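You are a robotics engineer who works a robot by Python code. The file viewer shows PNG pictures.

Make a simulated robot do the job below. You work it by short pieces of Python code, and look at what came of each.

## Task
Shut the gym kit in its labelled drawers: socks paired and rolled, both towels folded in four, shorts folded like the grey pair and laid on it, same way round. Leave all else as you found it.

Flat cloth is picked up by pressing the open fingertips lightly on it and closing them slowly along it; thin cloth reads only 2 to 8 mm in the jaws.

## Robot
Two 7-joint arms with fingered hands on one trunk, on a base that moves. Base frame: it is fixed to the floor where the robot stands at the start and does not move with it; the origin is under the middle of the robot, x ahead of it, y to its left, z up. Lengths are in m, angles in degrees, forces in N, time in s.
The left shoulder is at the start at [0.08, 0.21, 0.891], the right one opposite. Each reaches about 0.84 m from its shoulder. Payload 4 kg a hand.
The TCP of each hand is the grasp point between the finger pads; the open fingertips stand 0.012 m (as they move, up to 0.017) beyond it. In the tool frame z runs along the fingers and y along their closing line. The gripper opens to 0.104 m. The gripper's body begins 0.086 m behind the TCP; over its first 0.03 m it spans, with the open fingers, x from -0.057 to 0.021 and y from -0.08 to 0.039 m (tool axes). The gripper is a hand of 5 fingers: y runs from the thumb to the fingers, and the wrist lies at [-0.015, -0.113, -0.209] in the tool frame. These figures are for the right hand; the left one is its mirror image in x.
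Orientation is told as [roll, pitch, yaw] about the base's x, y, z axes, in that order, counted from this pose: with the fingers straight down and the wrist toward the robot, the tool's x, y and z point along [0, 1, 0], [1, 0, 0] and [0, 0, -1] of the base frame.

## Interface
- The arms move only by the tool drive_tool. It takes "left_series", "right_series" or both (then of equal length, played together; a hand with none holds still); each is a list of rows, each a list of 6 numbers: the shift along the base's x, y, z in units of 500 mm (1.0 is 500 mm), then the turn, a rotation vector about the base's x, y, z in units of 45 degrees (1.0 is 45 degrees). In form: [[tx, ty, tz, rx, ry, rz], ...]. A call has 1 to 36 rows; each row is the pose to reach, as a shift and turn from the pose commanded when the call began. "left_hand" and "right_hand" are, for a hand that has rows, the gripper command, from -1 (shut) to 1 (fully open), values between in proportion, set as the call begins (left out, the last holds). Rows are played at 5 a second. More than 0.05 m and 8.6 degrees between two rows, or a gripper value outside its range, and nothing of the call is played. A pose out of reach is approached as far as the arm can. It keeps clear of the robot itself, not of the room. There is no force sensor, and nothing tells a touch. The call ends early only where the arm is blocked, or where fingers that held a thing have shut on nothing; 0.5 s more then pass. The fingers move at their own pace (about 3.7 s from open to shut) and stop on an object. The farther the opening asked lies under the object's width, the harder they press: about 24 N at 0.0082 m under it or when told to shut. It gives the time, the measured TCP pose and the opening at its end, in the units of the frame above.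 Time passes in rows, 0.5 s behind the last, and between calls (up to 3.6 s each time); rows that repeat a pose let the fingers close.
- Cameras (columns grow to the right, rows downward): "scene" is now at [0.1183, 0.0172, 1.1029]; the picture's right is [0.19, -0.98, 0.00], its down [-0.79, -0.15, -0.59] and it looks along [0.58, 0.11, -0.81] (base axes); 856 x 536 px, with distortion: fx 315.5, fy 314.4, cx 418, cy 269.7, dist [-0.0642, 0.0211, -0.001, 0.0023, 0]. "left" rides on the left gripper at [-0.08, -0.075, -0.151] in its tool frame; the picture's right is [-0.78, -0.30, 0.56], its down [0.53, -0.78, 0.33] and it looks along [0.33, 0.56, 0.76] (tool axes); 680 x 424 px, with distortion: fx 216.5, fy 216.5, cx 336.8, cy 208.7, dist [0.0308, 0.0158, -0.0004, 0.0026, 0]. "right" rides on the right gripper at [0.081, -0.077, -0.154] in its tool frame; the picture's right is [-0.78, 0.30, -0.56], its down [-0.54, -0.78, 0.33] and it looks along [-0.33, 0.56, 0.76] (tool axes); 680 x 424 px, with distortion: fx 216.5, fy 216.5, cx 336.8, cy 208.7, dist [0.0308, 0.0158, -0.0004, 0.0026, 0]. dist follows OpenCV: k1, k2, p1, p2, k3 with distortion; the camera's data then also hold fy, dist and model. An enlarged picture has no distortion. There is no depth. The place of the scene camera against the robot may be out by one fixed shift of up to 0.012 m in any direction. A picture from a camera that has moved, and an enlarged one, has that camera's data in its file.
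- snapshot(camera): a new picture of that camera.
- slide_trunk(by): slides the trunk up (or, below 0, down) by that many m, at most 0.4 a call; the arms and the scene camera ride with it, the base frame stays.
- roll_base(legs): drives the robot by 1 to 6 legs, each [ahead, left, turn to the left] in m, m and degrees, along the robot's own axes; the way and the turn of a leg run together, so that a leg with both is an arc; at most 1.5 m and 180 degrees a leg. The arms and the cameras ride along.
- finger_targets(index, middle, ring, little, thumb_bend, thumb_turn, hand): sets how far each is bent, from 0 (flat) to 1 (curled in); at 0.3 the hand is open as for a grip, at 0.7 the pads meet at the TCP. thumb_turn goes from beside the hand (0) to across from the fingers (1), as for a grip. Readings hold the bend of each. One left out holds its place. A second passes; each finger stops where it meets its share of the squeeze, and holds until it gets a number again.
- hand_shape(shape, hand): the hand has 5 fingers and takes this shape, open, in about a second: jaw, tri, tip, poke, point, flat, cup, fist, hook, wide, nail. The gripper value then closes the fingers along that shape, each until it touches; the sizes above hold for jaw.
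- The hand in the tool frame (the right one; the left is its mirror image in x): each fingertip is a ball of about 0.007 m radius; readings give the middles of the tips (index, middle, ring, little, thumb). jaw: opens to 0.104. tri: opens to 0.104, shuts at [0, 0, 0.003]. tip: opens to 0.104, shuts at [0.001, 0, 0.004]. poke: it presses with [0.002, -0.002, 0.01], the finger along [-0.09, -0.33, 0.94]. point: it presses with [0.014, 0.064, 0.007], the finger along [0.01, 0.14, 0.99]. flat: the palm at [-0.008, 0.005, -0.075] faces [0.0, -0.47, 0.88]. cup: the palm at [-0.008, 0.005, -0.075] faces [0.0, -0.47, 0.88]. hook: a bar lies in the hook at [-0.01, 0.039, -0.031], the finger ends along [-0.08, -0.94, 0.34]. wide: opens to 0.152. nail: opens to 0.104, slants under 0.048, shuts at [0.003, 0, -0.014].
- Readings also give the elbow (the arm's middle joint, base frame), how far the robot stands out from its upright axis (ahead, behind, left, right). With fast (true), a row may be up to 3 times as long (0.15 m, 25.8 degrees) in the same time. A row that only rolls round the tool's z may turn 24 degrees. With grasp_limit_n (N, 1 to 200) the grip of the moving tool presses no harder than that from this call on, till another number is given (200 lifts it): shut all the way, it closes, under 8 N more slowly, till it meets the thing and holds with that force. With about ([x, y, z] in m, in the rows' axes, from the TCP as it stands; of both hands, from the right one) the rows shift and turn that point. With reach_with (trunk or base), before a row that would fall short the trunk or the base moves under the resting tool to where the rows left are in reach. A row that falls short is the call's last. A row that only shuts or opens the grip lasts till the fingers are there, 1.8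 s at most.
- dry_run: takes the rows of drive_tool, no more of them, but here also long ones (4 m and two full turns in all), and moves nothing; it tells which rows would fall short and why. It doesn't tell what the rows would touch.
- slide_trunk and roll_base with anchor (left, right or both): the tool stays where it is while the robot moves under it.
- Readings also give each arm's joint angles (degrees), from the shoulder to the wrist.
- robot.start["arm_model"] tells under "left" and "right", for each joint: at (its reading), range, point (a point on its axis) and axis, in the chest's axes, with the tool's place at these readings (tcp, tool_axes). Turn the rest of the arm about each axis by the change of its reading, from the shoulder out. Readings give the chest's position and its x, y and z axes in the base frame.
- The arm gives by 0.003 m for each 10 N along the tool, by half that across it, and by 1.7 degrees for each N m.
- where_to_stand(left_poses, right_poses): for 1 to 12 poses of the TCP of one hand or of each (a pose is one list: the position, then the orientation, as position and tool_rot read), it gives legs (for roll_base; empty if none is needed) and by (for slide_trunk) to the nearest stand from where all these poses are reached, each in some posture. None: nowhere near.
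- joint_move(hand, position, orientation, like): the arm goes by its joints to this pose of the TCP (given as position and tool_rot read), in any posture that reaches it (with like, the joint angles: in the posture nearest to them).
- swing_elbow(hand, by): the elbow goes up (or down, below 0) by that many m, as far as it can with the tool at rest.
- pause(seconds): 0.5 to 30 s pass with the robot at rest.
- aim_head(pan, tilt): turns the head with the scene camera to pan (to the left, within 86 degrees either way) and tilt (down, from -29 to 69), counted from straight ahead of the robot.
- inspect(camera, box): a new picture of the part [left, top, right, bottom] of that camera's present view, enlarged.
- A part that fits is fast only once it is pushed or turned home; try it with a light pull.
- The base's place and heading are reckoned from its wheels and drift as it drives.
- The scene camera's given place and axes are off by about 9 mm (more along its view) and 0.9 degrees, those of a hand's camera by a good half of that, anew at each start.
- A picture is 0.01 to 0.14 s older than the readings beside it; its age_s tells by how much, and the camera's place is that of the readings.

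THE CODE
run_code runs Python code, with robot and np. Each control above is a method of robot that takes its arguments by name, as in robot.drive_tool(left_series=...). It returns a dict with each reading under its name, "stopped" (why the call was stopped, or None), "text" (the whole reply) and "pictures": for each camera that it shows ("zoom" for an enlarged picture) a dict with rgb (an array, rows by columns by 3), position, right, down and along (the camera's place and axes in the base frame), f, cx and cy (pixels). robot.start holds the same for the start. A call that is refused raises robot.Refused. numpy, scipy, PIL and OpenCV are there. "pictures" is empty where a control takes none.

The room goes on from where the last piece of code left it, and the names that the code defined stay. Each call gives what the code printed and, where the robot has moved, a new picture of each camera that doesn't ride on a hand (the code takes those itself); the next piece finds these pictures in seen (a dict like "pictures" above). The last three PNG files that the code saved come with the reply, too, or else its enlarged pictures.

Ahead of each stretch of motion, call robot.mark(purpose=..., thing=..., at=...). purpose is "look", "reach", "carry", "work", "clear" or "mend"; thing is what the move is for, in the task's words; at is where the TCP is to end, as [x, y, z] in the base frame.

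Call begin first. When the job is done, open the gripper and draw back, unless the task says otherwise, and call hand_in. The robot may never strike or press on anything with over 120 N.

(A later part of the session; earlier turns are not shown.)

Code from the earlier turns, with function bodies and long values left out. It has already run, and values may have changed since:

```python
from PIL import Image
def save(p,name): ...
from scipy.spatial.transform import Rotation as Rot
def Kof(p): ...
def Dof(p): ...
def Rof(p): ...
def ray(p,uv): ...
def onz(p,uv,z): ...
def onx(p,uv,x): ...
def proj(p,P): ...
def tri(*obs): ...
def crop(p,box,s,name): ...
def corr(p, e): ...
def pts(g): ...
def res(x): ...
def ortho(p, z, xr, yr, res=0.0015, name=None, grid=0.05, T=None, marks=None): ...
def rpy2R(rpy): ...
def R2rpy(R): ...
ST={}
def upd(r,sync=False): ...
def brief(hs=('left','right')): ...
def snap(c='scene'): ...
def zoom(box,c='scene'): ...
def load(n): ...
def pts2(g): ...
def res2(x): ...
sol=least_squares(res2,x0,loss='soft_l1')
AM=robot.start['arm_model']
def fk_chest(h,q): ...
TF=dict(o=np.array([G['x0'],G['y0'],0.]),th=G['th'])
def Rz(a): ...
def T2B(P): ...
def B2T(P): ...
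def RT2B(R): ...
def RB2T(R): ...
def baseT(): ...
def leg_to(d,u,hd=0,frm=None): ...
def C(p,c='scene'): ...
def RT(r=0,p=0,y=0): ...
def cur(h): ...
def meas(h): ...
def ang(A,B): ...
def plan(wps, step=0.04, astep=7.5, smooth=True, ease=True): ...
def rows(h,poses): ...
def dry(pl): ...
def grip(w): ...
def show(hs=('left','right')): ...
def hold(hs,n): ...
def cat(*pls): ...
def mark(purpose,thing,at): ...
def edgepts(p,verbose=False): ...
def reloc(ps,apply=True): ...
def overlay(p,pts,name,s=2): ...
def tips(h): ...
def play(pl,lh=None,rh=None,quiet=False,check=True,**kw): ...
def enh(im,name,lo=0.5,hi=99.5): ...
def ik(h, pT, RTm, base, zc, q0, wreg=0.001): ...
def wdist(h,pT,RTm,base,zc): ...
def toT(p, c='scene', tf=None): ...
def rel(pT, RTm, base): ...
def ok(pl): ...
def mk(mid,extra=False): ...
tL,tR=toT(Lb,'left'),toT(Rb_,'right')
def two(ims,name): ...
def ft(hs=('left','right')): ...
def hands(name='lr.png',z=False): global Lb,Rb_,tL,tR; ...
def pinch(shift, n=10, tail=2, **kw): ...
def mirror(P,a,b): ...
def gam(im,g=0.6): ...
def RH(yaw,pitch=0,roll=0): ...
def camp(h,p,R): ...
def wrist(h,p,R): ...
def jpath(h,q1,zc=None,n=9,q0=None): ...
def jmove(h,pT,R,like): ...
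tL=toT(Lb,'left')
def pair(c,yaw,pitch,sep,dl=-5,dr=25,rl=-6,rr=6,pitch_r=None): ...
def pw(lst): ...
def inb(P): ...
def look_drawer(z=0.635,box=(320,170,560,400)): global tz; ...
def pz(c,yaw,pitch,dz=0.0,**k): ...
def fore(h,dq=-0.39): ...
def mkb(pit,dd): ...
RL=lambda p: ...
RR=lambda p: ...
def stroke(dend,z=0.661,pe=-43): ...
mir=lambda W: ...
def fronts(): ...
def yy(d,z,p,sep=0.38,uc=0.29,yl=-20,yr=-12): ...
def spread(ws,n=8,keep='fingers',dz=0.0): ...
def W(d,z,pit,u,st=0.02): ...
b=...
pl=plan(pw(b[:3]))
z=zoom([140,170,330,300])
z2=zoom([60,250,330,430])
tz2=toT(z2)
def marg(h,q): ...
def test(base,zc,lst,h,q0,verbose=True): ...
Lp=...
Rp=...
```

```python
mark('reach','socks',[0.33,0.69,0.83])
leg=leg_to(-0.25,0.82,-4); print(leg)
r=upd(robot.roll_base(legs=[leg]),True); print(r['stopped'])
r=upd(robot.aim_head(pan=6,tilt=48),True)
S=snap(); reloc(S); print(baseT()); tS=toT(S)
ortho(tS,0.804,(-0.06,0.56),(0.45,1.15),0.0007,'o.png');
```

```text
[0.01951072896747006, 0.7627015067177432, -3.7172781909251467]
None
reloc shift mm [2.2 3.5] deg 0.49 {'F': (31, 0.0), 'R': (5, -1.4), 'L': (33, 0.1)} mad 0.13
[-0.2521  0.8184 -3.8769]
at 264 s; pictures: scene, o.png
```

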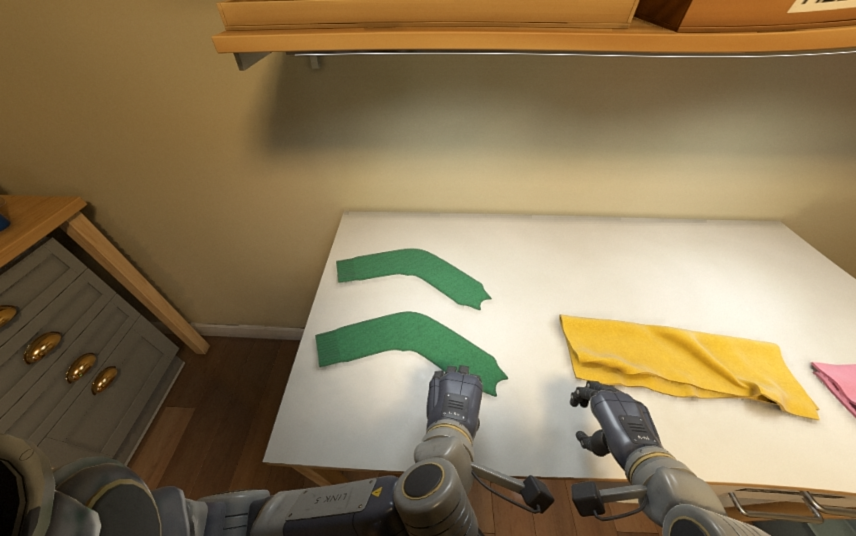

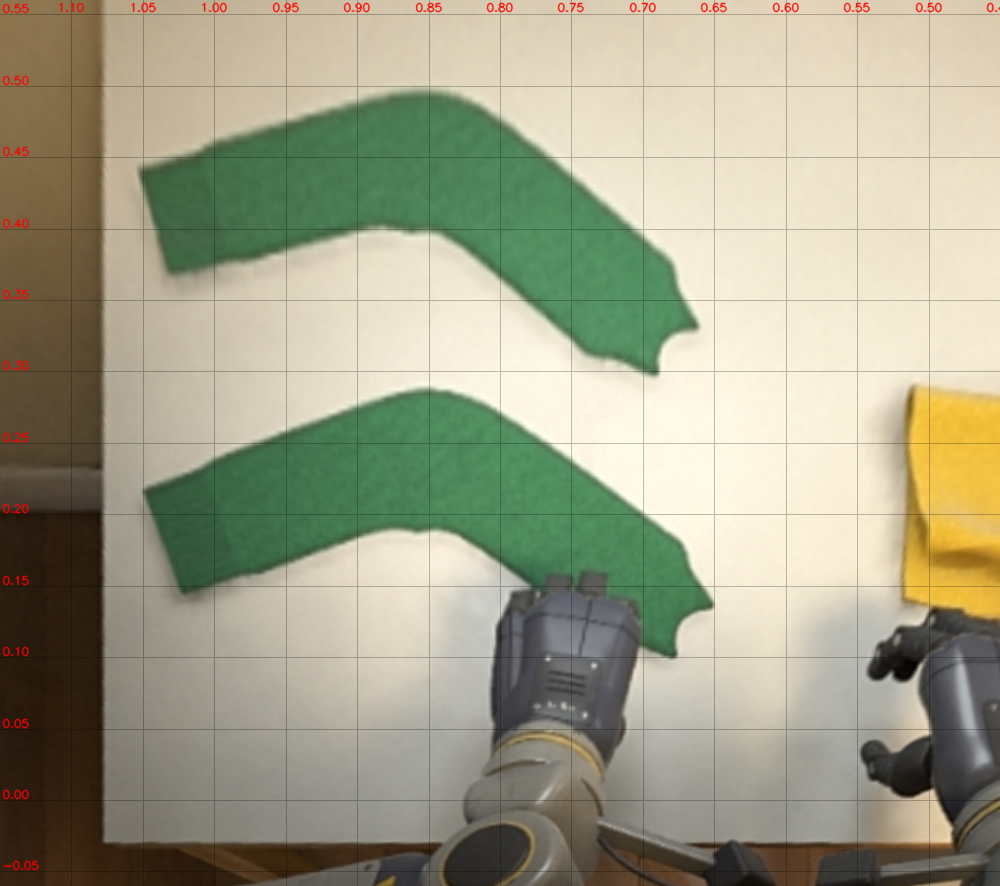

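```python
def E(y): return np.array([np.cos(np.radians(y)),np.sin(np.radians(y)),0.])
cuffF=np.array([0.406,1.042,0]); toeF=np.array([0.322,0.685,0])
RLs=RH(-72,-2,4); RRs=RH(50,-2,2)
PL=cuffF+0.045*E(-76)-0.005*E(14)+[0,0,0.811]; PR=toeF+0.045*E(50)+0.005*E(140)+[0,0,0.811]
print(PL,PR,wrist('left',PL,RLs),wdist('left',PL,RLs,baseT(),1.17),wdist('left',PL,RH(-72,-2,-4),baseT(),1.17))
up=np.array([0,0,0.022])
pl=plan({'left':[([0.10,0.80,0.885],RH(-20,-12,0)),([0.33,0.96,0.88],RH(-58,-4,4)),(PL+up,RLs)],
         'right':[([0.10,0.58,0.885],RH(5,-12,3)),([0.28,0.69,0.875],RH(40,-4,2)),(PR+up,RRs)]},step=0.045)
print(ok(pl)); print(min(np.linalg.norm(camp('left',*a)-camp('right',*b)) for a,b in zip(pl['left'],pl['right'])))
```

```text
[0.412  0.9971 0.811 ] [0.3471 0.7227 0.811 ] [0.3752 1.1116 1.0165] 0.564 0.592
12 rows: every row is in reach
0.0777271317109588
at 264 s; pictures: scene
```

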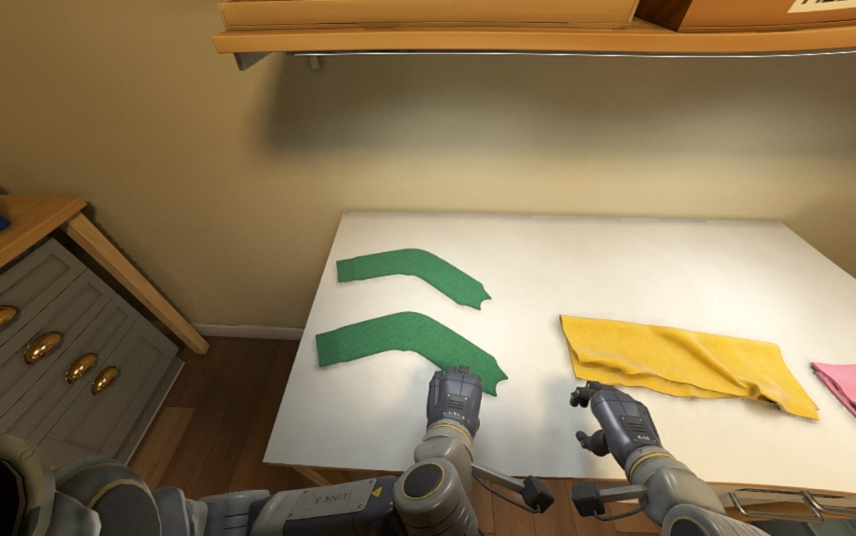

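```python
full=plan({'left':[([0.10,0.80,0.885],RH(-20,-12,0)),([0.33,0.96,0.88],RH(-58,-4,4)),(PL+up,RLs),(PL+0.03*E(-76),RLs),([0.40,0.965,0.92],RH(-72,-2,0)),([0.26,0.965,0.91],RH(-70,-2,-4)),([0.2,0.965,0.83],RH(-70,-10,0))],
         'right':[([0.10,0.58,0.885],RH(5,-12,3)),([0.28,0.69,0.875],RH(40,-4,2)),(PR+up,RRs),(PR+0.03*E(50),RRs),([0.35,0.745,0.92],RH(50,-2,2)),([0.23,0.74,0.91],RH(54,-2,4)),([0.17,0.74,0.83],RH(54,-10,2))]},step=0.045)
t=ok(full); print(t)
if 'every row' in t:
    mark('reach','socks',PL); play(pl,lh=0.055,rh=0.055)
    hands('lr.png'); ft()
    for nm,t_ in (('a.png',tL),('b.png',tR)): ortho(t_,0.804,(0.08,0.53),(0.62,1.1),0.0007,nm)
    two([np.array(Image.open('a.png')),np.array(Image.open('b.png'))],'ab.png'); hands('lr.png')
```

```text
25 rows: every row is in reach
MSG ["left joints allow a turn about the tool's z of: [20.0, -170.0]", "right joints allow a turn about the tool's z of: [150.0, -60.0]"]
left t 266.4 T [0.4127 0.9973 0.8322] [  3.7  -2.  -72. ] err mm [ 0.7  0.1 -0.8] w 0.0543 q [31.7, 67.9, -66.9, 38.6, 94.7, -68.4, -74.4] elbowT [0.078 1.167 1.05 ] chest z 1.1701
right t 266.4 T [0.3472 0.7231 0.8329] [ 2.  -1.7 49.8] err mm [ 0.1  0.4 -0.1] w 0.0543 q [-18.0, 43.8, 22.8, 64.6, 16.7, -84.2, -53.5] elbowT [0.002 0.658 0.941] chest z 1.1701
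Traceback (most recent call last):
  File "code127", line 6, in <module>
    hands('lr.png'); ft()
    ~~~~~^^^^^^^^^^
  File "code34", line 11, in hands
    Lb=snap('left'); Rb_=snap('right'); tL,tR=toT(Lb,'left'),toT(Rb_,'right'); two([Lb['rgb'],Rb_['rgb']],name)
                                              ~~~^^^^^^^^^^^
  File "code27", line 5, in toT
    tf=tf or TF; q=C(p,c); R=Rz(-tf['th']); q['position']=R@(q['position']-tf['o'])
                   ~^^^^^
  File "code14", line 24, in C
    def C(p,c='scene'): return corr(p,E[{'scene':0,'left':1,'right':2}[c]])
                                      ~^^^^^^^^^^^^^^^^^^^^^^^^^^^^^^^^^^^
TypeError: 'function' object is not subscriptable
at 266 s; pictures: scene
```

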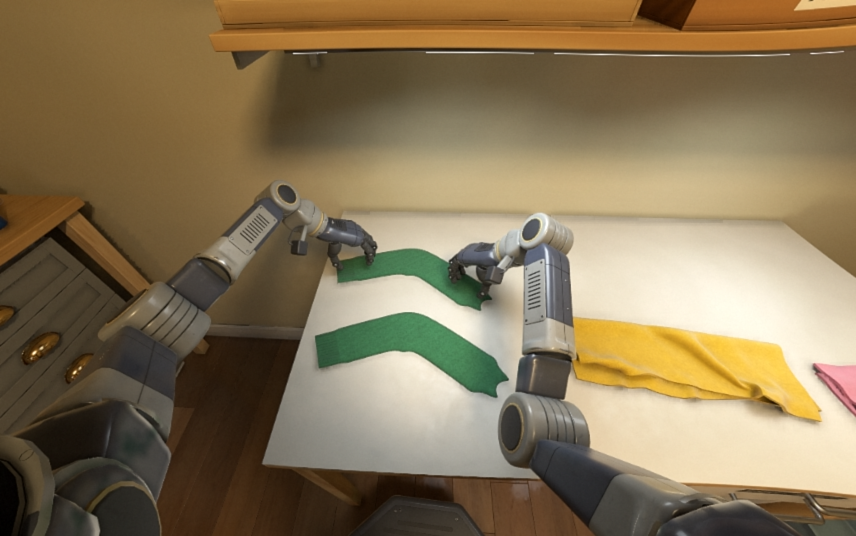

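```python
for k,v in list(globals().items()):
    try:
        if isinstance(v,np.ndarray) and v.dtype!=np.uint8 and 18<=v.size<=120 and v.ndim<=2 and np.abs(v.ravel()[:18]).max()<0.05: print(k,v.shape,v.ravel()[:18])
        elif type(v).__name__=='OptimizeResult': print(k,'lsq',v.x.shape,v.x[:20])
        elif isinstance(v,(list,tuple)) and len(v)==3 and all(isinstance(x,np.ndarray) and x.size==6 for x in v): print(k,v)
    except Exception as e: print(k,e)
P_={k:v for k,v in globals().items() if isinstance(v,dict) and 'rgb' in v}
for k,v in P_.items(): print(k,v['rgb'].shape,id(v['rgb'])%100000,np.round(v['position'],3))
```

```text
sol lsq (74,) [0.513  0.0884 0.1638 0.0997 0.7346 0.7012 0.0993 0.5667 0.5339 0.6642
 0.495  0.08   0.0354 0.2156 0.5995 0.4345 0.2692 0.0277 0.7974 0.2158]
S0 (536, 856, 3) 49936 [0.118 0.017 1.103]
S1 (536, 856, 3) 52624 [0.105 0.074 1.126]
L0 (424, 680, 3) 61168 [0.3   0.127 0.799]
R0 (424, 680, 3) 61744 [0.342 0.003 0.77 ]
Z1 (537, 856, 3) 62416 [0.105 0.074 1.126]
ZS (537, 856, 3) 10128 [0.105 0.074 1.126]
ZL (423, 680, 3) 10512 [0.3   0.127 0.799]
ZR (423, 680, 3) 10896 [0.342 0.003 0.77 ]
S0c (536, 856, 3) 49936 [0.118 0.01  1.103]
S1c (536, 856, 3) 52624 [0.11  0.068 1.125]
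S2 (536, 856, 3) 33712 [0.13  0.047 1.433]
Z2a (537, 856, 3) 32464 [0.13  0.047 1.433]
Z2b (537, 856, 3) 31792 [0.13  0.047 1.433]
Z2c (537, 856, 3) 31696 [0.13  0.047 1.433]
Za (537, 856, 3) 64880 [0.118 0.017 1.103]
Zb (537, 856, 3) 64592 [0.118 0.017 1.103]
Zd (537, 856, 3) 33424 [0.118 0.017 1.103]
S3 (536, 856, 3) 43408 [-0.003  0.294  1.406]
R1 (424, 680, 3) 3760 [0.259 0.139 0.716]
R2 (424, 680, 3) 8752 [-0.08   0.082  0.725]
S4 (536, 856, 3) 16240 [-0.003  0.292  1.406]
Z (537, 856, 3) 36144 [0.329 0.161 1.392]
Zg (537, 856, 3) 12016 [-0.003  0.292  1.406]
t0 (536, 856, 3) 49936 [-0.404 -0.016  1.102]
t2 (536, 856, 3) 33712 [-0.385  0.011  1.432]
t4 (536, 856, 3) 16240 [-0.483  0.279  1.405]
Zs (537, 856, 3) 15760 [-0.003  0.292  1.406]
La (424, 680, 3) 14704 [0.355 0.218 1.071]
Ra (424, 680, 3) 15472 [ 0.453 -0.012  1.074]
tLa (424, 680, 3) 14704 [-0.15   0.149  1.085]
tRa (424, 680, 3) 15472 [-0.082 -0.088  1.073]
S5 (536, 856, 3) 38128 [0.405 0.57  1.406]
Lb (424, 680, 3) 46800 [0.612 1.189 0.975]
Rb_ (424, 680, 3) 49296 [0.612 0.847 0.987]
tL (424, 680, 3) 30000 [-0.112 -0.061  0.986]
tR (424, 680, 3) 38256 [-0.103 -0.113  0.977]
S (536, 856, 3) 51984 [0.238 0.882 1.392]
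zl (423, 680, 3) 30672 [0.524 0.543 1.031]
zr (423, 680, 3) 36720 [0.588 0.208 1.04 ]
tz (537, 856, 3) 36144 [-0.175  0.084  1.391]
zl1 (423, 680, 3) 46480 [0.646 0.706 0.972]
zr1 (423, 680, 3) 40528 [0.588 0.707 0.976]
z0 (423, 680, 3) 43504 [0.644 0.706 0.976]
z1 (423, 680, 3) 38416 [0.644 0.706 0.976]
ts (536, 856, 3) 30960 [-0.174  0.085  1.39 ]
b_ (423, 680, 3) 66096 [-0.286 -0.201  1.028]
z (537, 856, 3) 38352 [0.328 0.158 1.392]
Zy (537, 856, 3) 71568 [0.339 0.112 1.385]
ty (537, 856, 3) 71568 [-0.179  0.035  1.384]
Z1_ (537, 856, 3) 10480 [0.329 0.161 1.392]
tS (536, 856, 3) 51984 [-0.127  0.808  1.391]
t_ (424, 680, 3) 26448 [-0.103 -0.113  0.977]
z2 (537, 856, 3) 33456 [0.328 0.158 1.392]
tz2 (537, 856, 3) 33456 [-0.177  0.082  1.391]
at 266 s; pictures: none, as the robot has not moved
```

```python
Rth=Rz(TF['th']); pos=Rth@tS['position']+TF['o']; R2_=np.array([Rth@tS[k] for k in('right','down','along')]); R1_=Rof(S)
e0=np.r_[R1_@(pos-np.array(S['position'])),Rot.from_matrix((R2_@R1_.T).T).as_rotvec()]
print(e0.round(5)); print(np.round(sol.x,5))
```

```text
[ 0.0102  0.0032 -0.0013  0.014  -0.0093  0.0019]
[ 0.513   0.0884  0.1638  0.0997  0.7346  0.7012  0.0993  0.5667  0.5339
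  0.6642  0.495   0.08    0.0354  0.2156  0.5995  0.4345  0.2692  0.0277
  0.7974  0.2158  0.018   1.3488  0.6939  0.0102  0.0032 -0.0013  0.014
 -0.0093  0.0019  0.0031 -0.0007 -0.02   -0.0024  0.0002 -0.0008 -0.0002
  0.0046 -0.0014  0.0109 -0.001  -0.0014  0.539   0.0914  0.8035  0.7853
  0.1255  0.8043  0.8248 -0.1211  0.8038  0.8744  0.1435  0.8025  0.9835
 -0.1056  0.804   0.7923  0.2144  0.8025  0.8644  0.2295  0.7993  1.1404
  0.2909  0.8046  0.7383  0.6279  0.8026  0.9164  0.7352  0.8069  0.503
  0.7732  0.8002]
at 266 s; pictures: none, as the robot has not moved
```

```python
E=sol.x[23:41].reshape(3,6).copy()
def dv(y): return np.array([np.cos(np.radians(y)),np.sin(np.radians(y)),0.])
# check against the last corrected hand cameras (left TCP was at (0.0276,0.0052,0.85))
for h,t_,p_,R_,e_ in (('left',tL,np.array([0.0276,0.0052,0.85]),RH(-6.2,-17,-3),E[1]),('right',tR,np.array([0.0212,-0.1831,0.8503]),RH(0.2,-17,3.3),E[2])):
    print(h,Rof(t_)@(t_['position']-camp(h,p_,R_)),e_[:3])
def orth2(z,dr,ur,res,name='ab.png'):
    ims=[]
    for t_ in (tL,tR): ortho(t_,z,dr,ur,res,'/tmp/_a.png'); ims.append(np.array(Image.open('/tmp/_a.png')))
    two(ims,name)
hands('lr.png'); ft(); orth2(0.804,(0.08,0.53),(0.62,1.1),0.0007)
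```

```text
left [ 0.0039 -0.0015 -0.0183] [ 0.0031 -0.0007 -0.02  ]
right [-0.      0.0049 -0.0037] [-0.0002  0.0046 -0.0014]
left tips [[0.4184, 0.962, 0.8285], [0.4341, 0.9673, 0.8298], [0.4493, 0.9721, 0.8354], [0.4635, 0.9752, 0.8482], [0.4022, 1.0312, 0.8287]] bend [0.49, 0.49, 0.49, 0.49, 0.5, 1.0]
right tips [[0.3643, 0.7529, 0.8305], [0.3783, 0.7422, 0.8296], [0.3914, 0.7317, 0.8326], [0.4032, 0.7244, 0.8446], [0.3246, 0.6971, 0.828]] bend [0.49, 0.49, 0.49, 0.49, 0.5, 1.0]
at 266 s; pictures: lr.png, _a.png, ab.png
```

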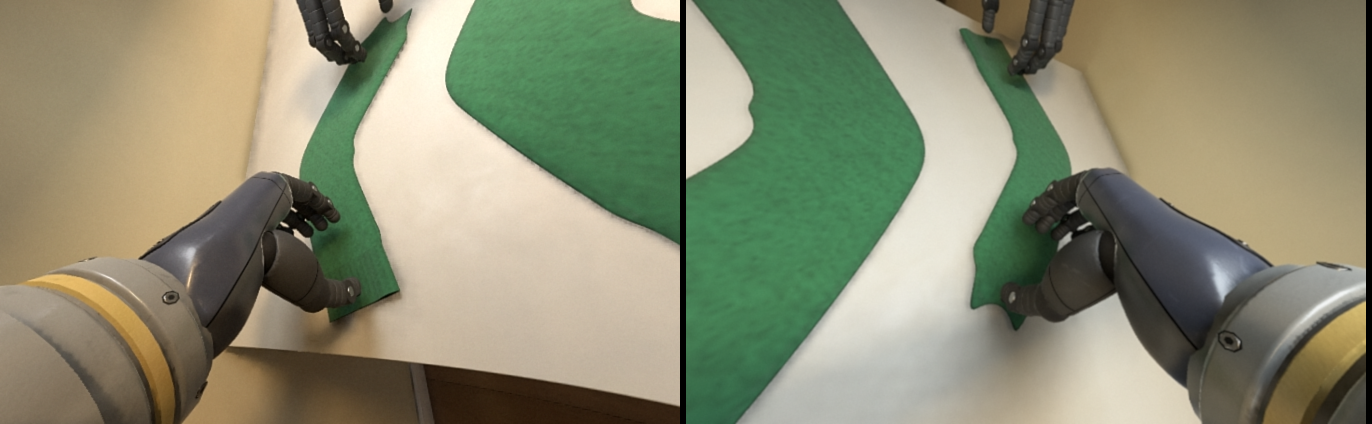

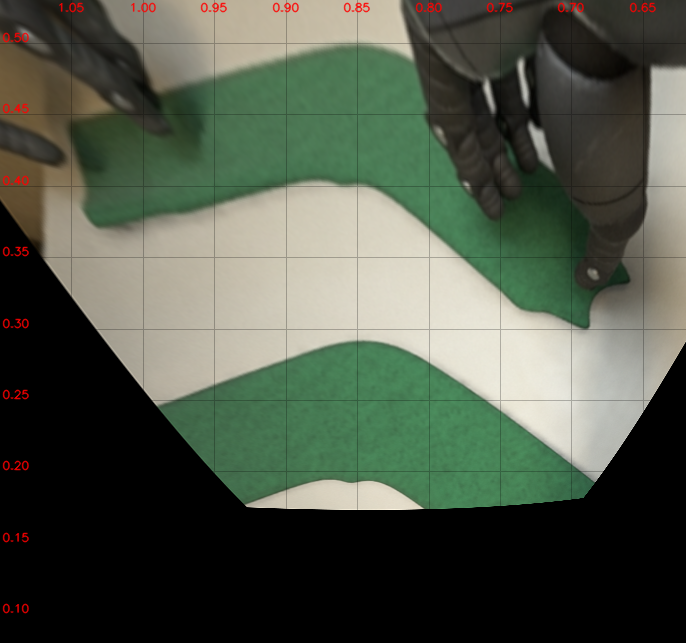

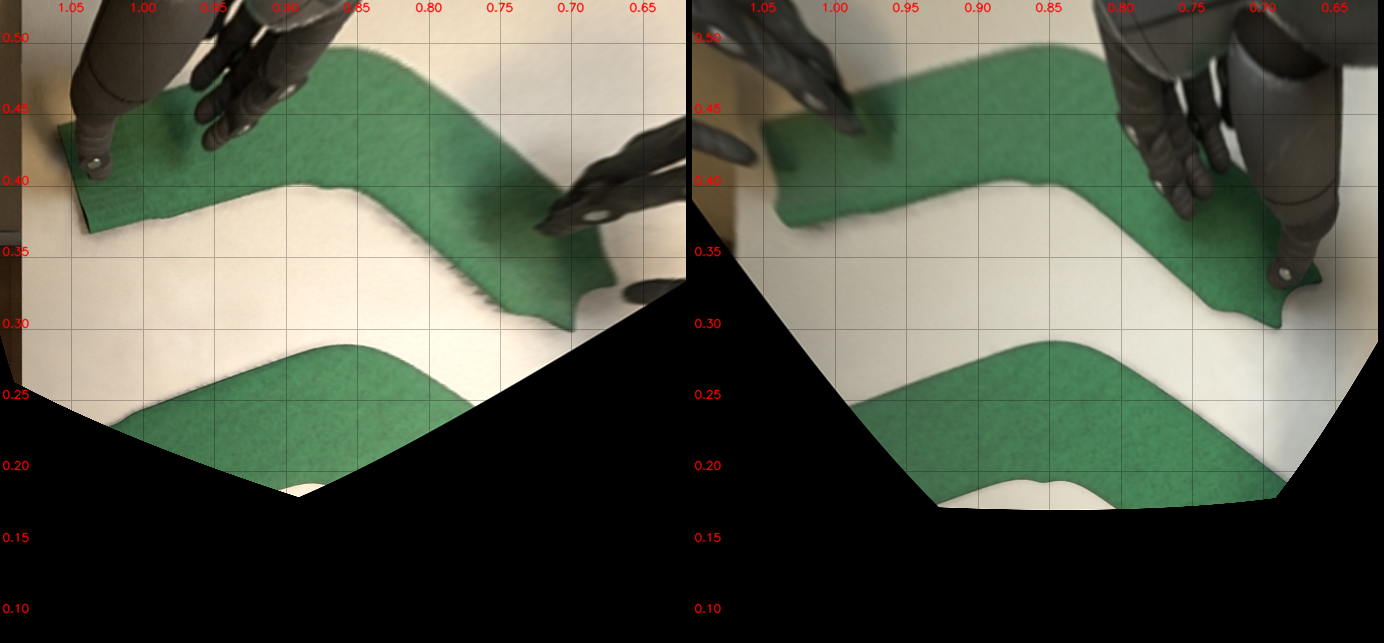

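```python
two([zoom([290,250,430,340],'left')['rgb'],zoom([250,230,390,345],'right')['rgb']][:1]*1+[np.array(Image.fromarray(zoom([250,240,390,330],'right')['rgb']))],'lrz.png')
PL=PL+[0,0.003,0]; RLs=RH(-72,-2,3); RRs=RH(50,-1.2,2)
play(plan({'left':[([PL[0],PL[1],0.814],RLs,0.007)],'right':[([PR[0],PR[1],0.814],RRs,0.007)]})); ft()
```

```text
MSG ["left joints allow a turn about the tool's z of: [20.0, -170.0]", "right joints allow a turn about the tool's z of: [150.0, -50.0]"]
left t 267.5 T [0.4125 1.0013 0.8145] [  3.1  -1.8 -71.9] err mm [0.5 1.2 0.5] w 0.0545 q [30.5, 66.8, -66.2, 35.0, 94.8, -68.1, -77.2] elbowT [0.079 1.16  1.045] chest z 1.1701
right t 267.5 T [0.3472 0.7236 0.8141] [ 2.  -1.1 49.8] err mm [0.1 0.9 0.1] w 0.0543 q [-17.9, 43.0, 22.7, 62.3, 16.6, -81.7, -54.3] elbowT [-0.001  0.656  0.938] chest z 1.1701
left tips [[0.4182, 0.9661, 0.8107], [0.4339, 0.9714, 0.8119], [0.4492, 0.9762, 0.8173], [0.4635, 0.9793, 0.8299], [0.4019, 1.0352, 0.8111]] bend [0.49, 0.49, 0.49, 0.49, 0.5, 1.0]
right tips [[0.3643, 0.7534, 0.8114], [0.3775, 0.7434, 0.8108], [0.3914, 0.7322, 0.8134], [0.4033, 0.725, 0.8255], [0.3246, 0.6975, 0.8095]] bend [0.49, 0.49, 0.49, 0.49, 0.5, 1.0]
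at 267 s; pictures: scene, lrz.png
```

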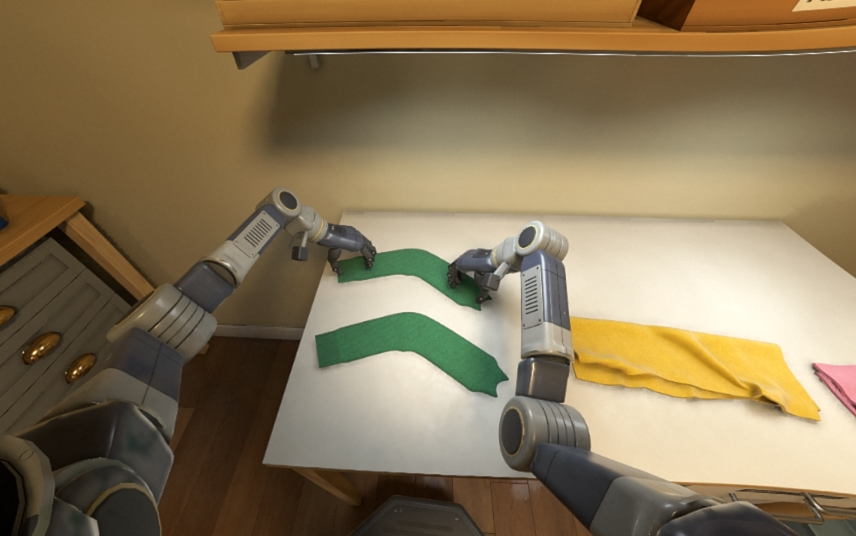

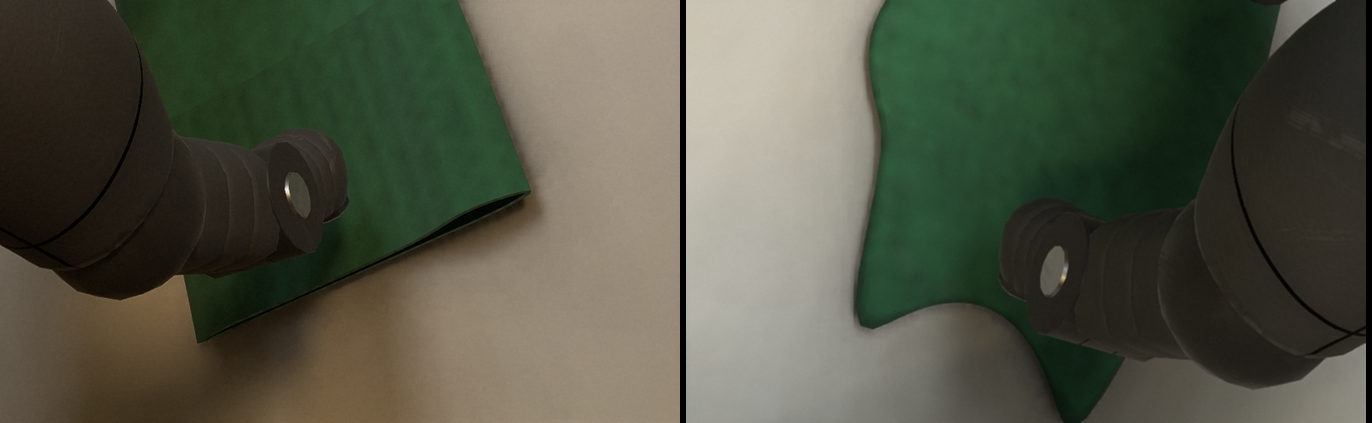

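```python
play(plan({'left':[([PL[0],PL[1],0.8107],RLs)],'right':[([PR[0],PR[1],0.810],RRs)]}),quiet=True)
pinch({'left':0.027*dv(-76),'right':0.027*dv(50)},n=10,tail=2); ft()
mark('carry','socks',[0.42,0.97,0.85])
pl_,_=cur('left'); pr_,_=cur('right')
play(plan({'left':[(pl_+[-0.002,0,0.035],None,0.012)],'right':[(pr_+[-0.002,0,0.035],None,0.012)]}))
hands('lr.png',True); ft()
```

```text
MSG ["left joints allow a turn about the tool's z of: [10.0, -170.0]", "right joints allow a turn about the tool's z of: [140.0, -50.0]"]
MSG ["left joints allow a turn about the tool's z of: [10.0, -160.0]", "right joints allow a turn about the tool's z of: [130.0, -40.0]"]
left t 271.2 T [0.4197 0.975  0.8138] [  3.4  -1.8 -71.9] err mm [1.1 1.  3.1] w 0.0 q [26.8, 67.5, -67.2, 33.1, 95.8, -65.9, -75.8] elbowT [0.089 1.145 1.049] chest z 1.1703
right t 271.2 T [0.3653 0.7446 0.8135] [ 1.9 -1.2 49.8] err mm [0.8 1.2 3.5] w 0.0 q [-18.6, 46.7, 21.7, 55.6, 15.6, -77.6, -53.2] elbowT [0.012 0.662 0.951] chest z 1.1703
left tips [[0.413, 0.9733, 0.8105], [0.428, 0.9758, 0.81], [0.4455, 0.983, 0.8136], [0.4592, 0.986, 0.8286], [0.4163, 0.9874, 0.8101]] bend [0.71, 0.71, 0.71, 0.72, 0.66, 1.0]
right tips [[0.3614, 0.751, 0.8101], [0.3747, 0.7388, 0.8094], [0.3853, 0.7268, 0.8119], [0.3996, 0.718, 0.8242], [0.3576, 0.7345, 0.8094]] bend [0.7, 0.71, 0.72, 0.72, 0.68, 1.0]
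MSG ["left joints allow a turn about the tool's z of: [20.0, -170.0]", "right joints allow a turn about the tool's z of: [140.0, -50.0]"]
left t 272.9 T [0.4165 0.974  0.8455] [  3.1  -1.9 -72. ] err mm [-0.1  0.  -0.2] w 0.0 q [29.3, 69.3, -66.8, 39.0, 94.4, -68.3, -70.8] elbowT [0.086 1.157 1.057] chest z 1.1703
right t 272.9 T [0.3624 0.744  0.8448] [ 2.  -1.1 49.8] err mm [-0.1  0.7 -0.2] w 0.0 q [-18.8, 47.9, 21.0, 59.9, 15.1, -82.7, -50.7] elbowT [0.017 0.664 0.956] chest z 1.1703
left tips [[0.4105, 0.9715, 0.8426], [0.4248, 0.9747, 0.8417], [0.4424, 0.9819, 0.8452], [0.4561, 0.9849, 0.8601], [0.4126, 0.9858, 0.8414]] bend [0.71, 0.71, 0.71, 0.72, 0.66, 1.0]
right tips [[0.3585, 0.7505, 0.8414], [0.3709, 0.7402, 0.8418], [0.3824, 0.7262, 0.8432], [0.3968, 0.7175, 0.8554], [0.3548, 0.7357, 0.842]] bend [0.7, 0.71, 0.72, 0.72, 0.68, 1.0]
at 274 s; pictures: scene, lr.png, lrz.png
```

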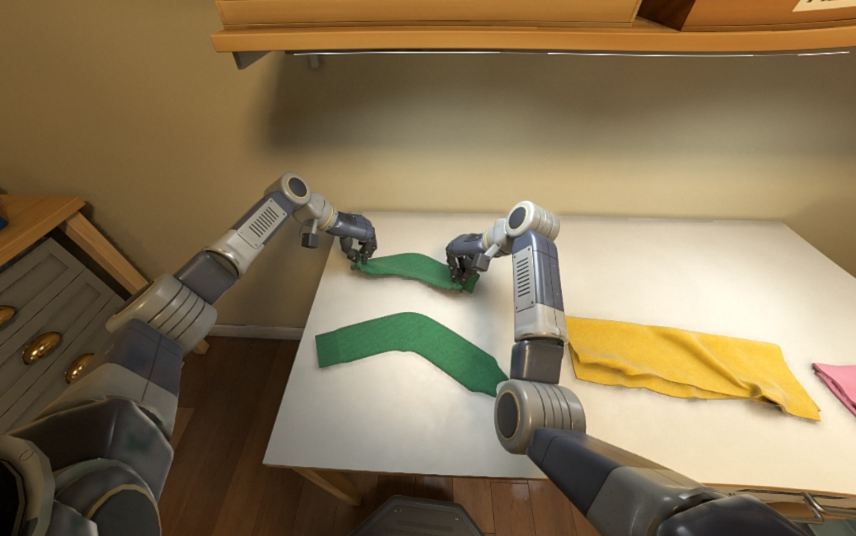

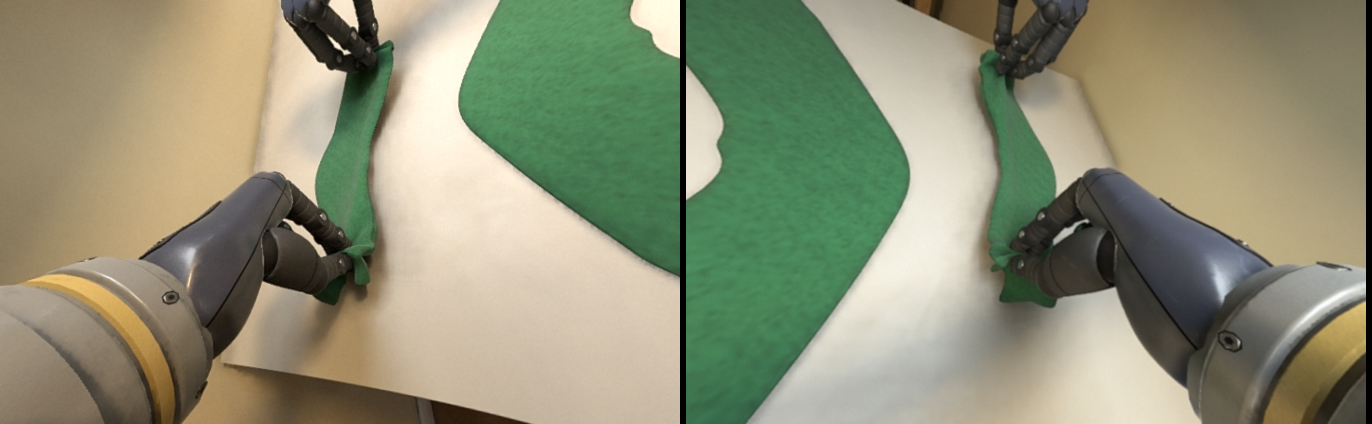

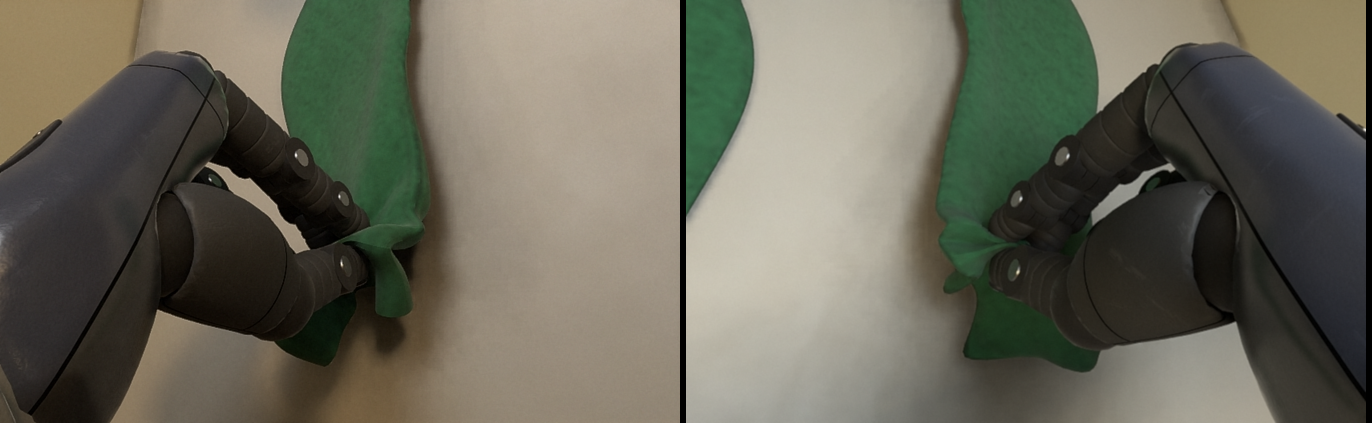

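```python
A_=np.array([(0.443,1.053),(0.369,1.031),(0.331,0.661),(0.297,0.69),(0.497,0.85)]); B_=np.array([(0.217,1.049),(0.144,1.023),(0.136,0.651),(0.099,0.677),(0.287,0.85)])
ca,cb=A_.mean(0),B_.mean(0); H_=(A_-ca).T@(B_-cb); th_=np.arctan2(H_[0,1]-H_[1,0],H_[0,0]+H_[1,1]); R2d=Rz(th_)[:2,:2]
f2n=lambda p: R2d@(np.array(p[:2])-ca)+cb
gl,gr=f2n([0.419,0.974]),f2n([0.365,0.744]); print(np.degrees(th_),gl,gr)
nrm=np.array([np.cos(np.radians(-9)),np.sin(np.radians(-9))])
def G2(off,z,st=0.03,pit=-2): return (np.r_[gl+off*nrm,z],RH(-68,pit,0),st),(np.r_[gr+off*nrm,z],RH(54,pit,2),st)
mark('carry','socks',np.r_[gl,0.83])
pl=plan(pw([(([0.39,0.972,0.895],RH(-71,-2,2),0.025),([0.34,0.742,0.895],RH(51,-2,2),0.025)),G2(0.085,0.905)]))
print(ok(pl)); play(pl)
hands('lr.png'); z=zoom([280,200,560,420]); Image.fromarray(z['rgb']).save('z.png')
```

```text
4.381048941942629 [0.1992 0.9691] [0.1629 0.7356]
7 rows: every row is in reach
MSG ["left joints allow a turn about the tool's z of: [130.0, -200.0]", "right joints allow a turn about the tool's z of: [230.0, -150.0]"]
left t 276.0 T [0.2824 0.9554 0.9045] [  0.   -2.1 -68. ] err mm [-0.7 -0.3 -0.5] w 0.0 q [52.9, 66.3, -75.9, 85.8, 88.5, -69.6, -38.8] elbowT [0.007 1.24  1.045] chest z 1.1696
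right t 276.0 T [0.2473 0.7231 0.9046] [ 1.6 -2.  53.9] err mm [ 0.5  0.8 -0.4] w 0.0 q [-23.0, 36.1, 24.1, 94.1, 19.6, -105.3, -47.7] elbowT [-0.034  0.663  0.917] chest z 1.1696
at 277 s; pictures: scene, lr.png, z.png
```

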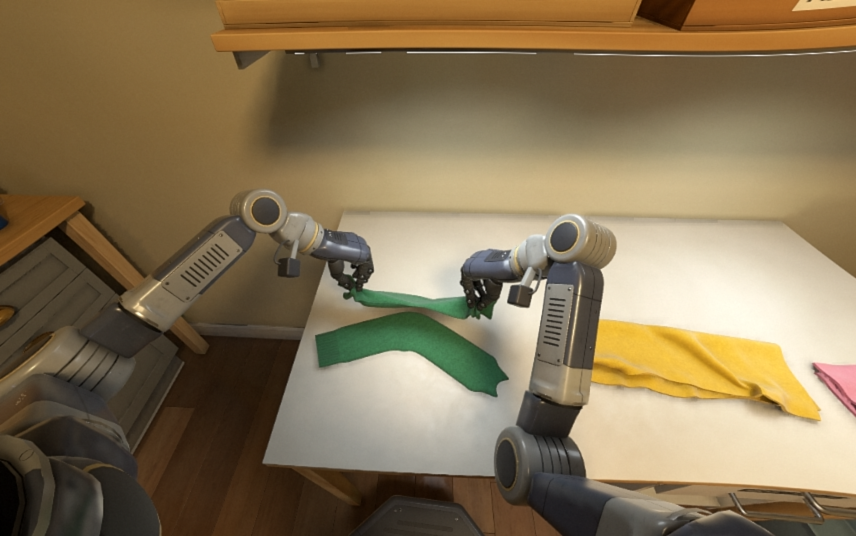

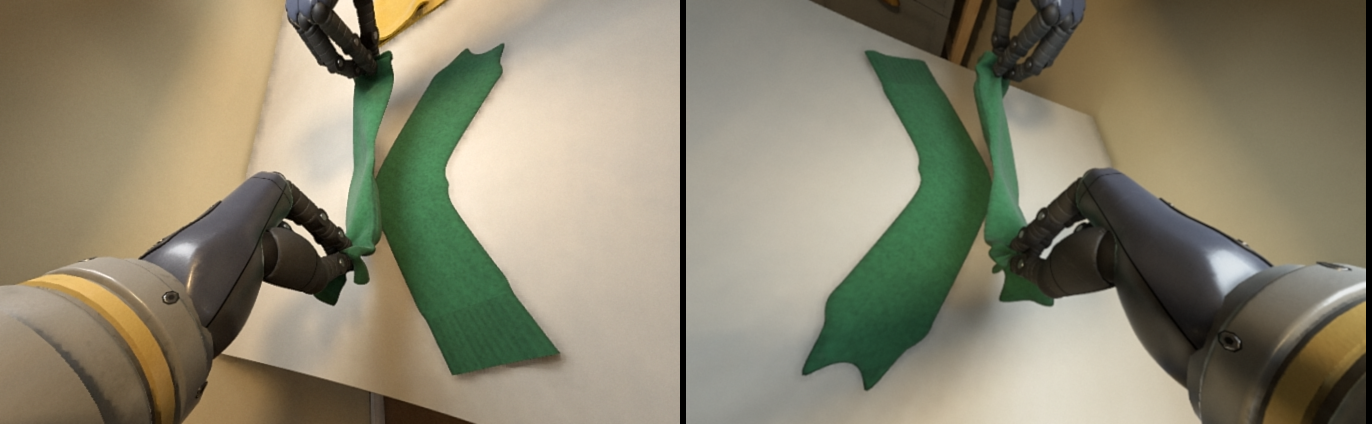

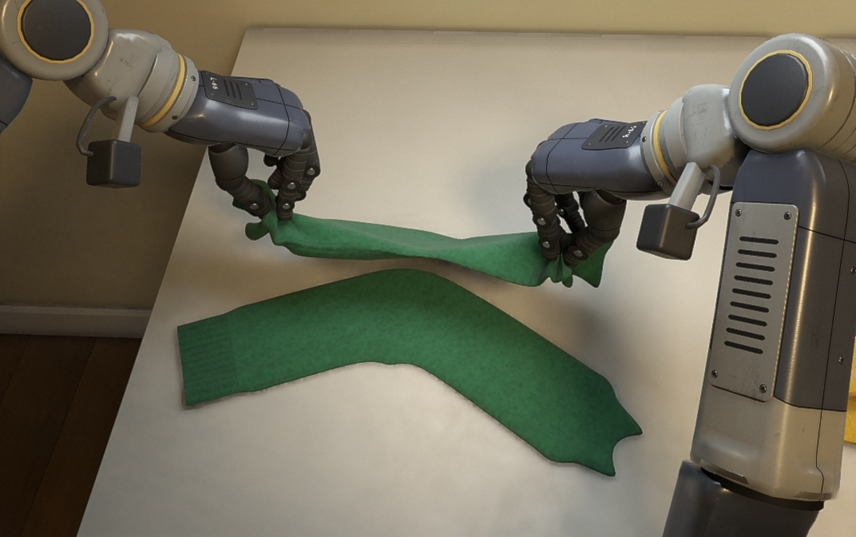

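```python
pl=plan(pw([G2(0.048,0.882,0.015),G2(0.02,0.856,0.012),G2(0.0,0.83,0.012,-4)]))
print(ok(pl)); play(pl)
hands('lr.png'); z=zoom([280,240,560,440]); Image.fromarray(z['rgb']).save('z.png')
```

```text
10 rows: every row is in reach
MSG ["left joints allow a turn about the tool's z of: [160.0, -120.0]", "right joints allow a turn about the tool's z of: [240.0, -180.0]"]
left t 279.3 T [0.1992 0.9688 0.8301] [ -0.2  -3.9 -68. ] err mm [ 0.1 -0.2  0.1] w 0.0 q [72.3, 52.2, -89.4, 99.7, 79.9, -65.2, -43.8] elbowT [-0.088  1.249  0.987] chest z 1.1707
right t 279.3 T [0.1636 0.7366 0.8296] [ 1.9 -4.  53.9] err mm [ 0.7  1.  -0.4] w 0.0 q [-30.3, 11.2, 25.8, 107.8, 28.4, -92.2, -45.6] elbowT [-0.152  0.628  0.873] chest z 1.1707
at 279 s; pictures: scene, lr.png, z.png
```

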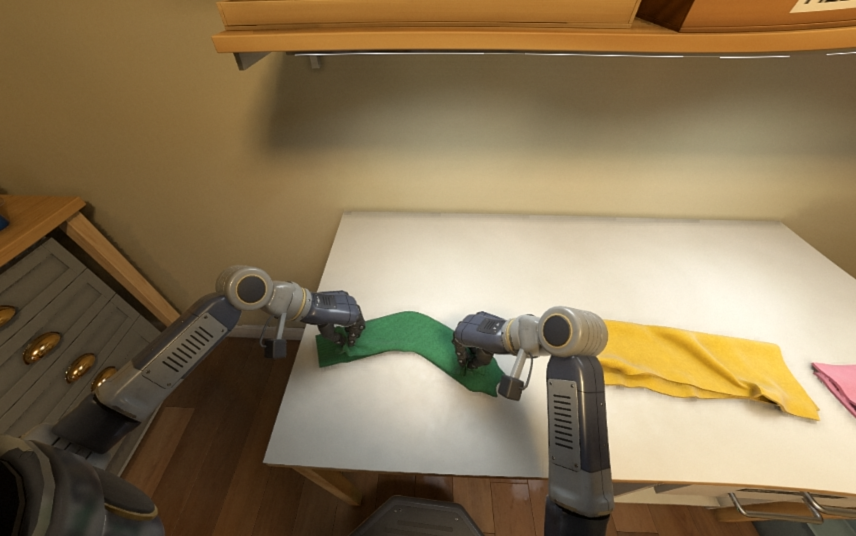

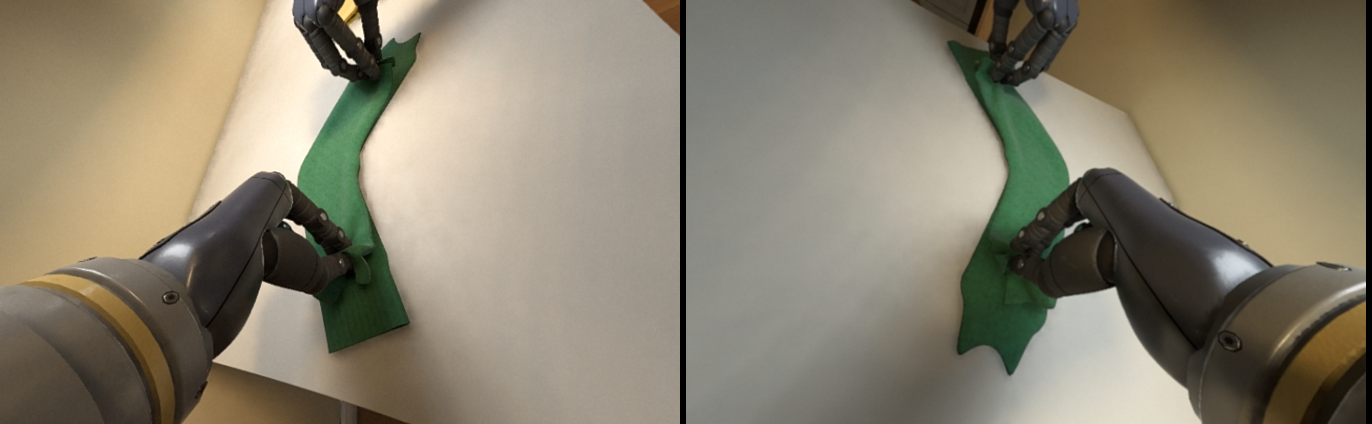

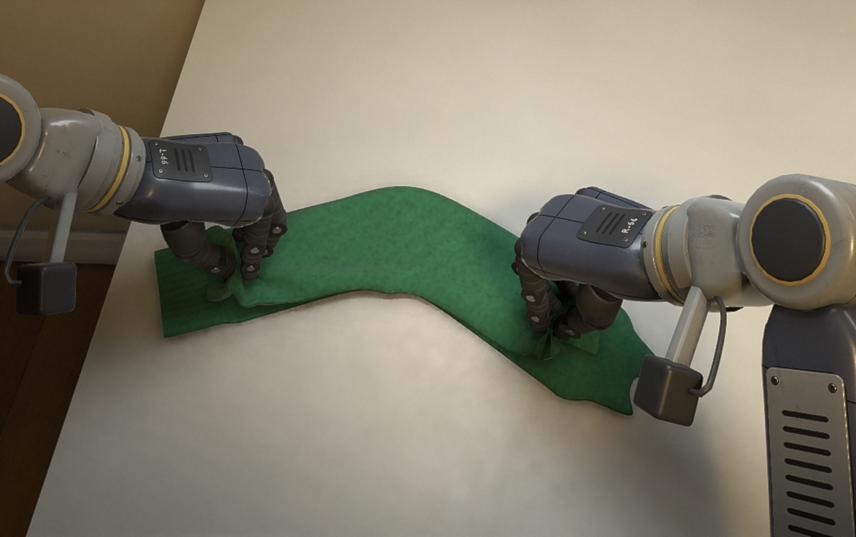

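```python
mark('clear','socks',np.r_[gl,0.84])
play(plan(pw([G2(0.0,0.8175,0.007,-2)])),quiet=True); ft()
spread({'left':0.058,'right':0.058},n=10,keep='fingers'); ft()
pl_,_=cur('left'); pr_,_=cur('right')
play(plan({'left':[(pl_+[0,0.004,0.03],None,0.015)],'right':[(pr_+[-0.003,-0.003,0.03],None,0.015)]}),quiet=True)
hands('lr.png',True); z=zoom([280,240,560,440]); Image.fromarray(z['rgb']).save('z.png')
```

```text
MSG ["left joints allow a turn about the tool's z of: [160.0, -120.0]", "right joints allow a turn about the tool's z of: [240.0, -180.0]"]
left tips [[0.1936, 0.9665, 0.8148], [0.2076, 0.9707, 0.8131], [0.2248, 0.9791, 0.8155], [0.2391, 0.9834, 0.8296], [0.1946, 0.9809, 0.8132]] bend [0.71, 0.71, 0.71, 0.72, 0.66, 1.0]
right tips [[0.1589, 0.7426, 0.8139], [0.172, 0.7332, 0.8144], [0.1844, 0.7203, 0.8164], [0.1992, 0.7122, 0.8281], [0.1558, 0.7281, 0.8145]] bend [0.7, 0.71, 0.72, 0.72, 0.68, 1.0]
MSG ["left joints allow a turn about the tool's z of: [160.0, -130.0]", "right joints allow a turn about the tool's z of: [250.0, -40.0]"]
left t 283.4 T [0.1885 0.996  0.8171] [ -0.2  -2.  -68.1] err mm [ 0.2  0.  -0.4] w 0.0577 q [77.0, 52.5, -91.7, 99.3, 80.6, -66.3, -47.7] elbowT [-0.106  1.255  0.988] chest z 1.1705
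right t 283.4 T [0.1462 0.7129 0.817 ] [ 1.9 -2.2 53.9] err mm [ 0.3  0.7 -0.5] w 0.0569 q [-28.4, 7.4, 26.8, 109.7, 29.5, -93.3, -48.0] elbowT [-0.169  0.619  0.871] chest z 1.1705
left tips [[0.1964, 0.9598, 0.8142], [0.2124, 0.9665, 0.8135], [0.2278, 0.9732, 0.8186], [0.2415, 0.9765, 0.8311], [0.175, 1.0317, 0.8135]] bend [0.48, 0.48, 0.48, 0.48, 0.49, 1.0]
right tips [[0.162, 0.7463, 0.8141], [0.1763, 0.7351, 0.8141], [0.1894, 0.7267, 0.8176], [0.2035, 0.7185, 0.8292], [0.1233, 0.6825, 0.8134]] bend [0.48, 0.48, 0.48, 0.48, 0.5, 1.0]
MSG ["left joints allow a turn about the tool's z of: [160.0, -120.0]", "right joints allow a turn about the tool's z of: [250.0, -30.0]"]
at 284 s; pictures: scene, lr.png, lrz.png, z.png
```

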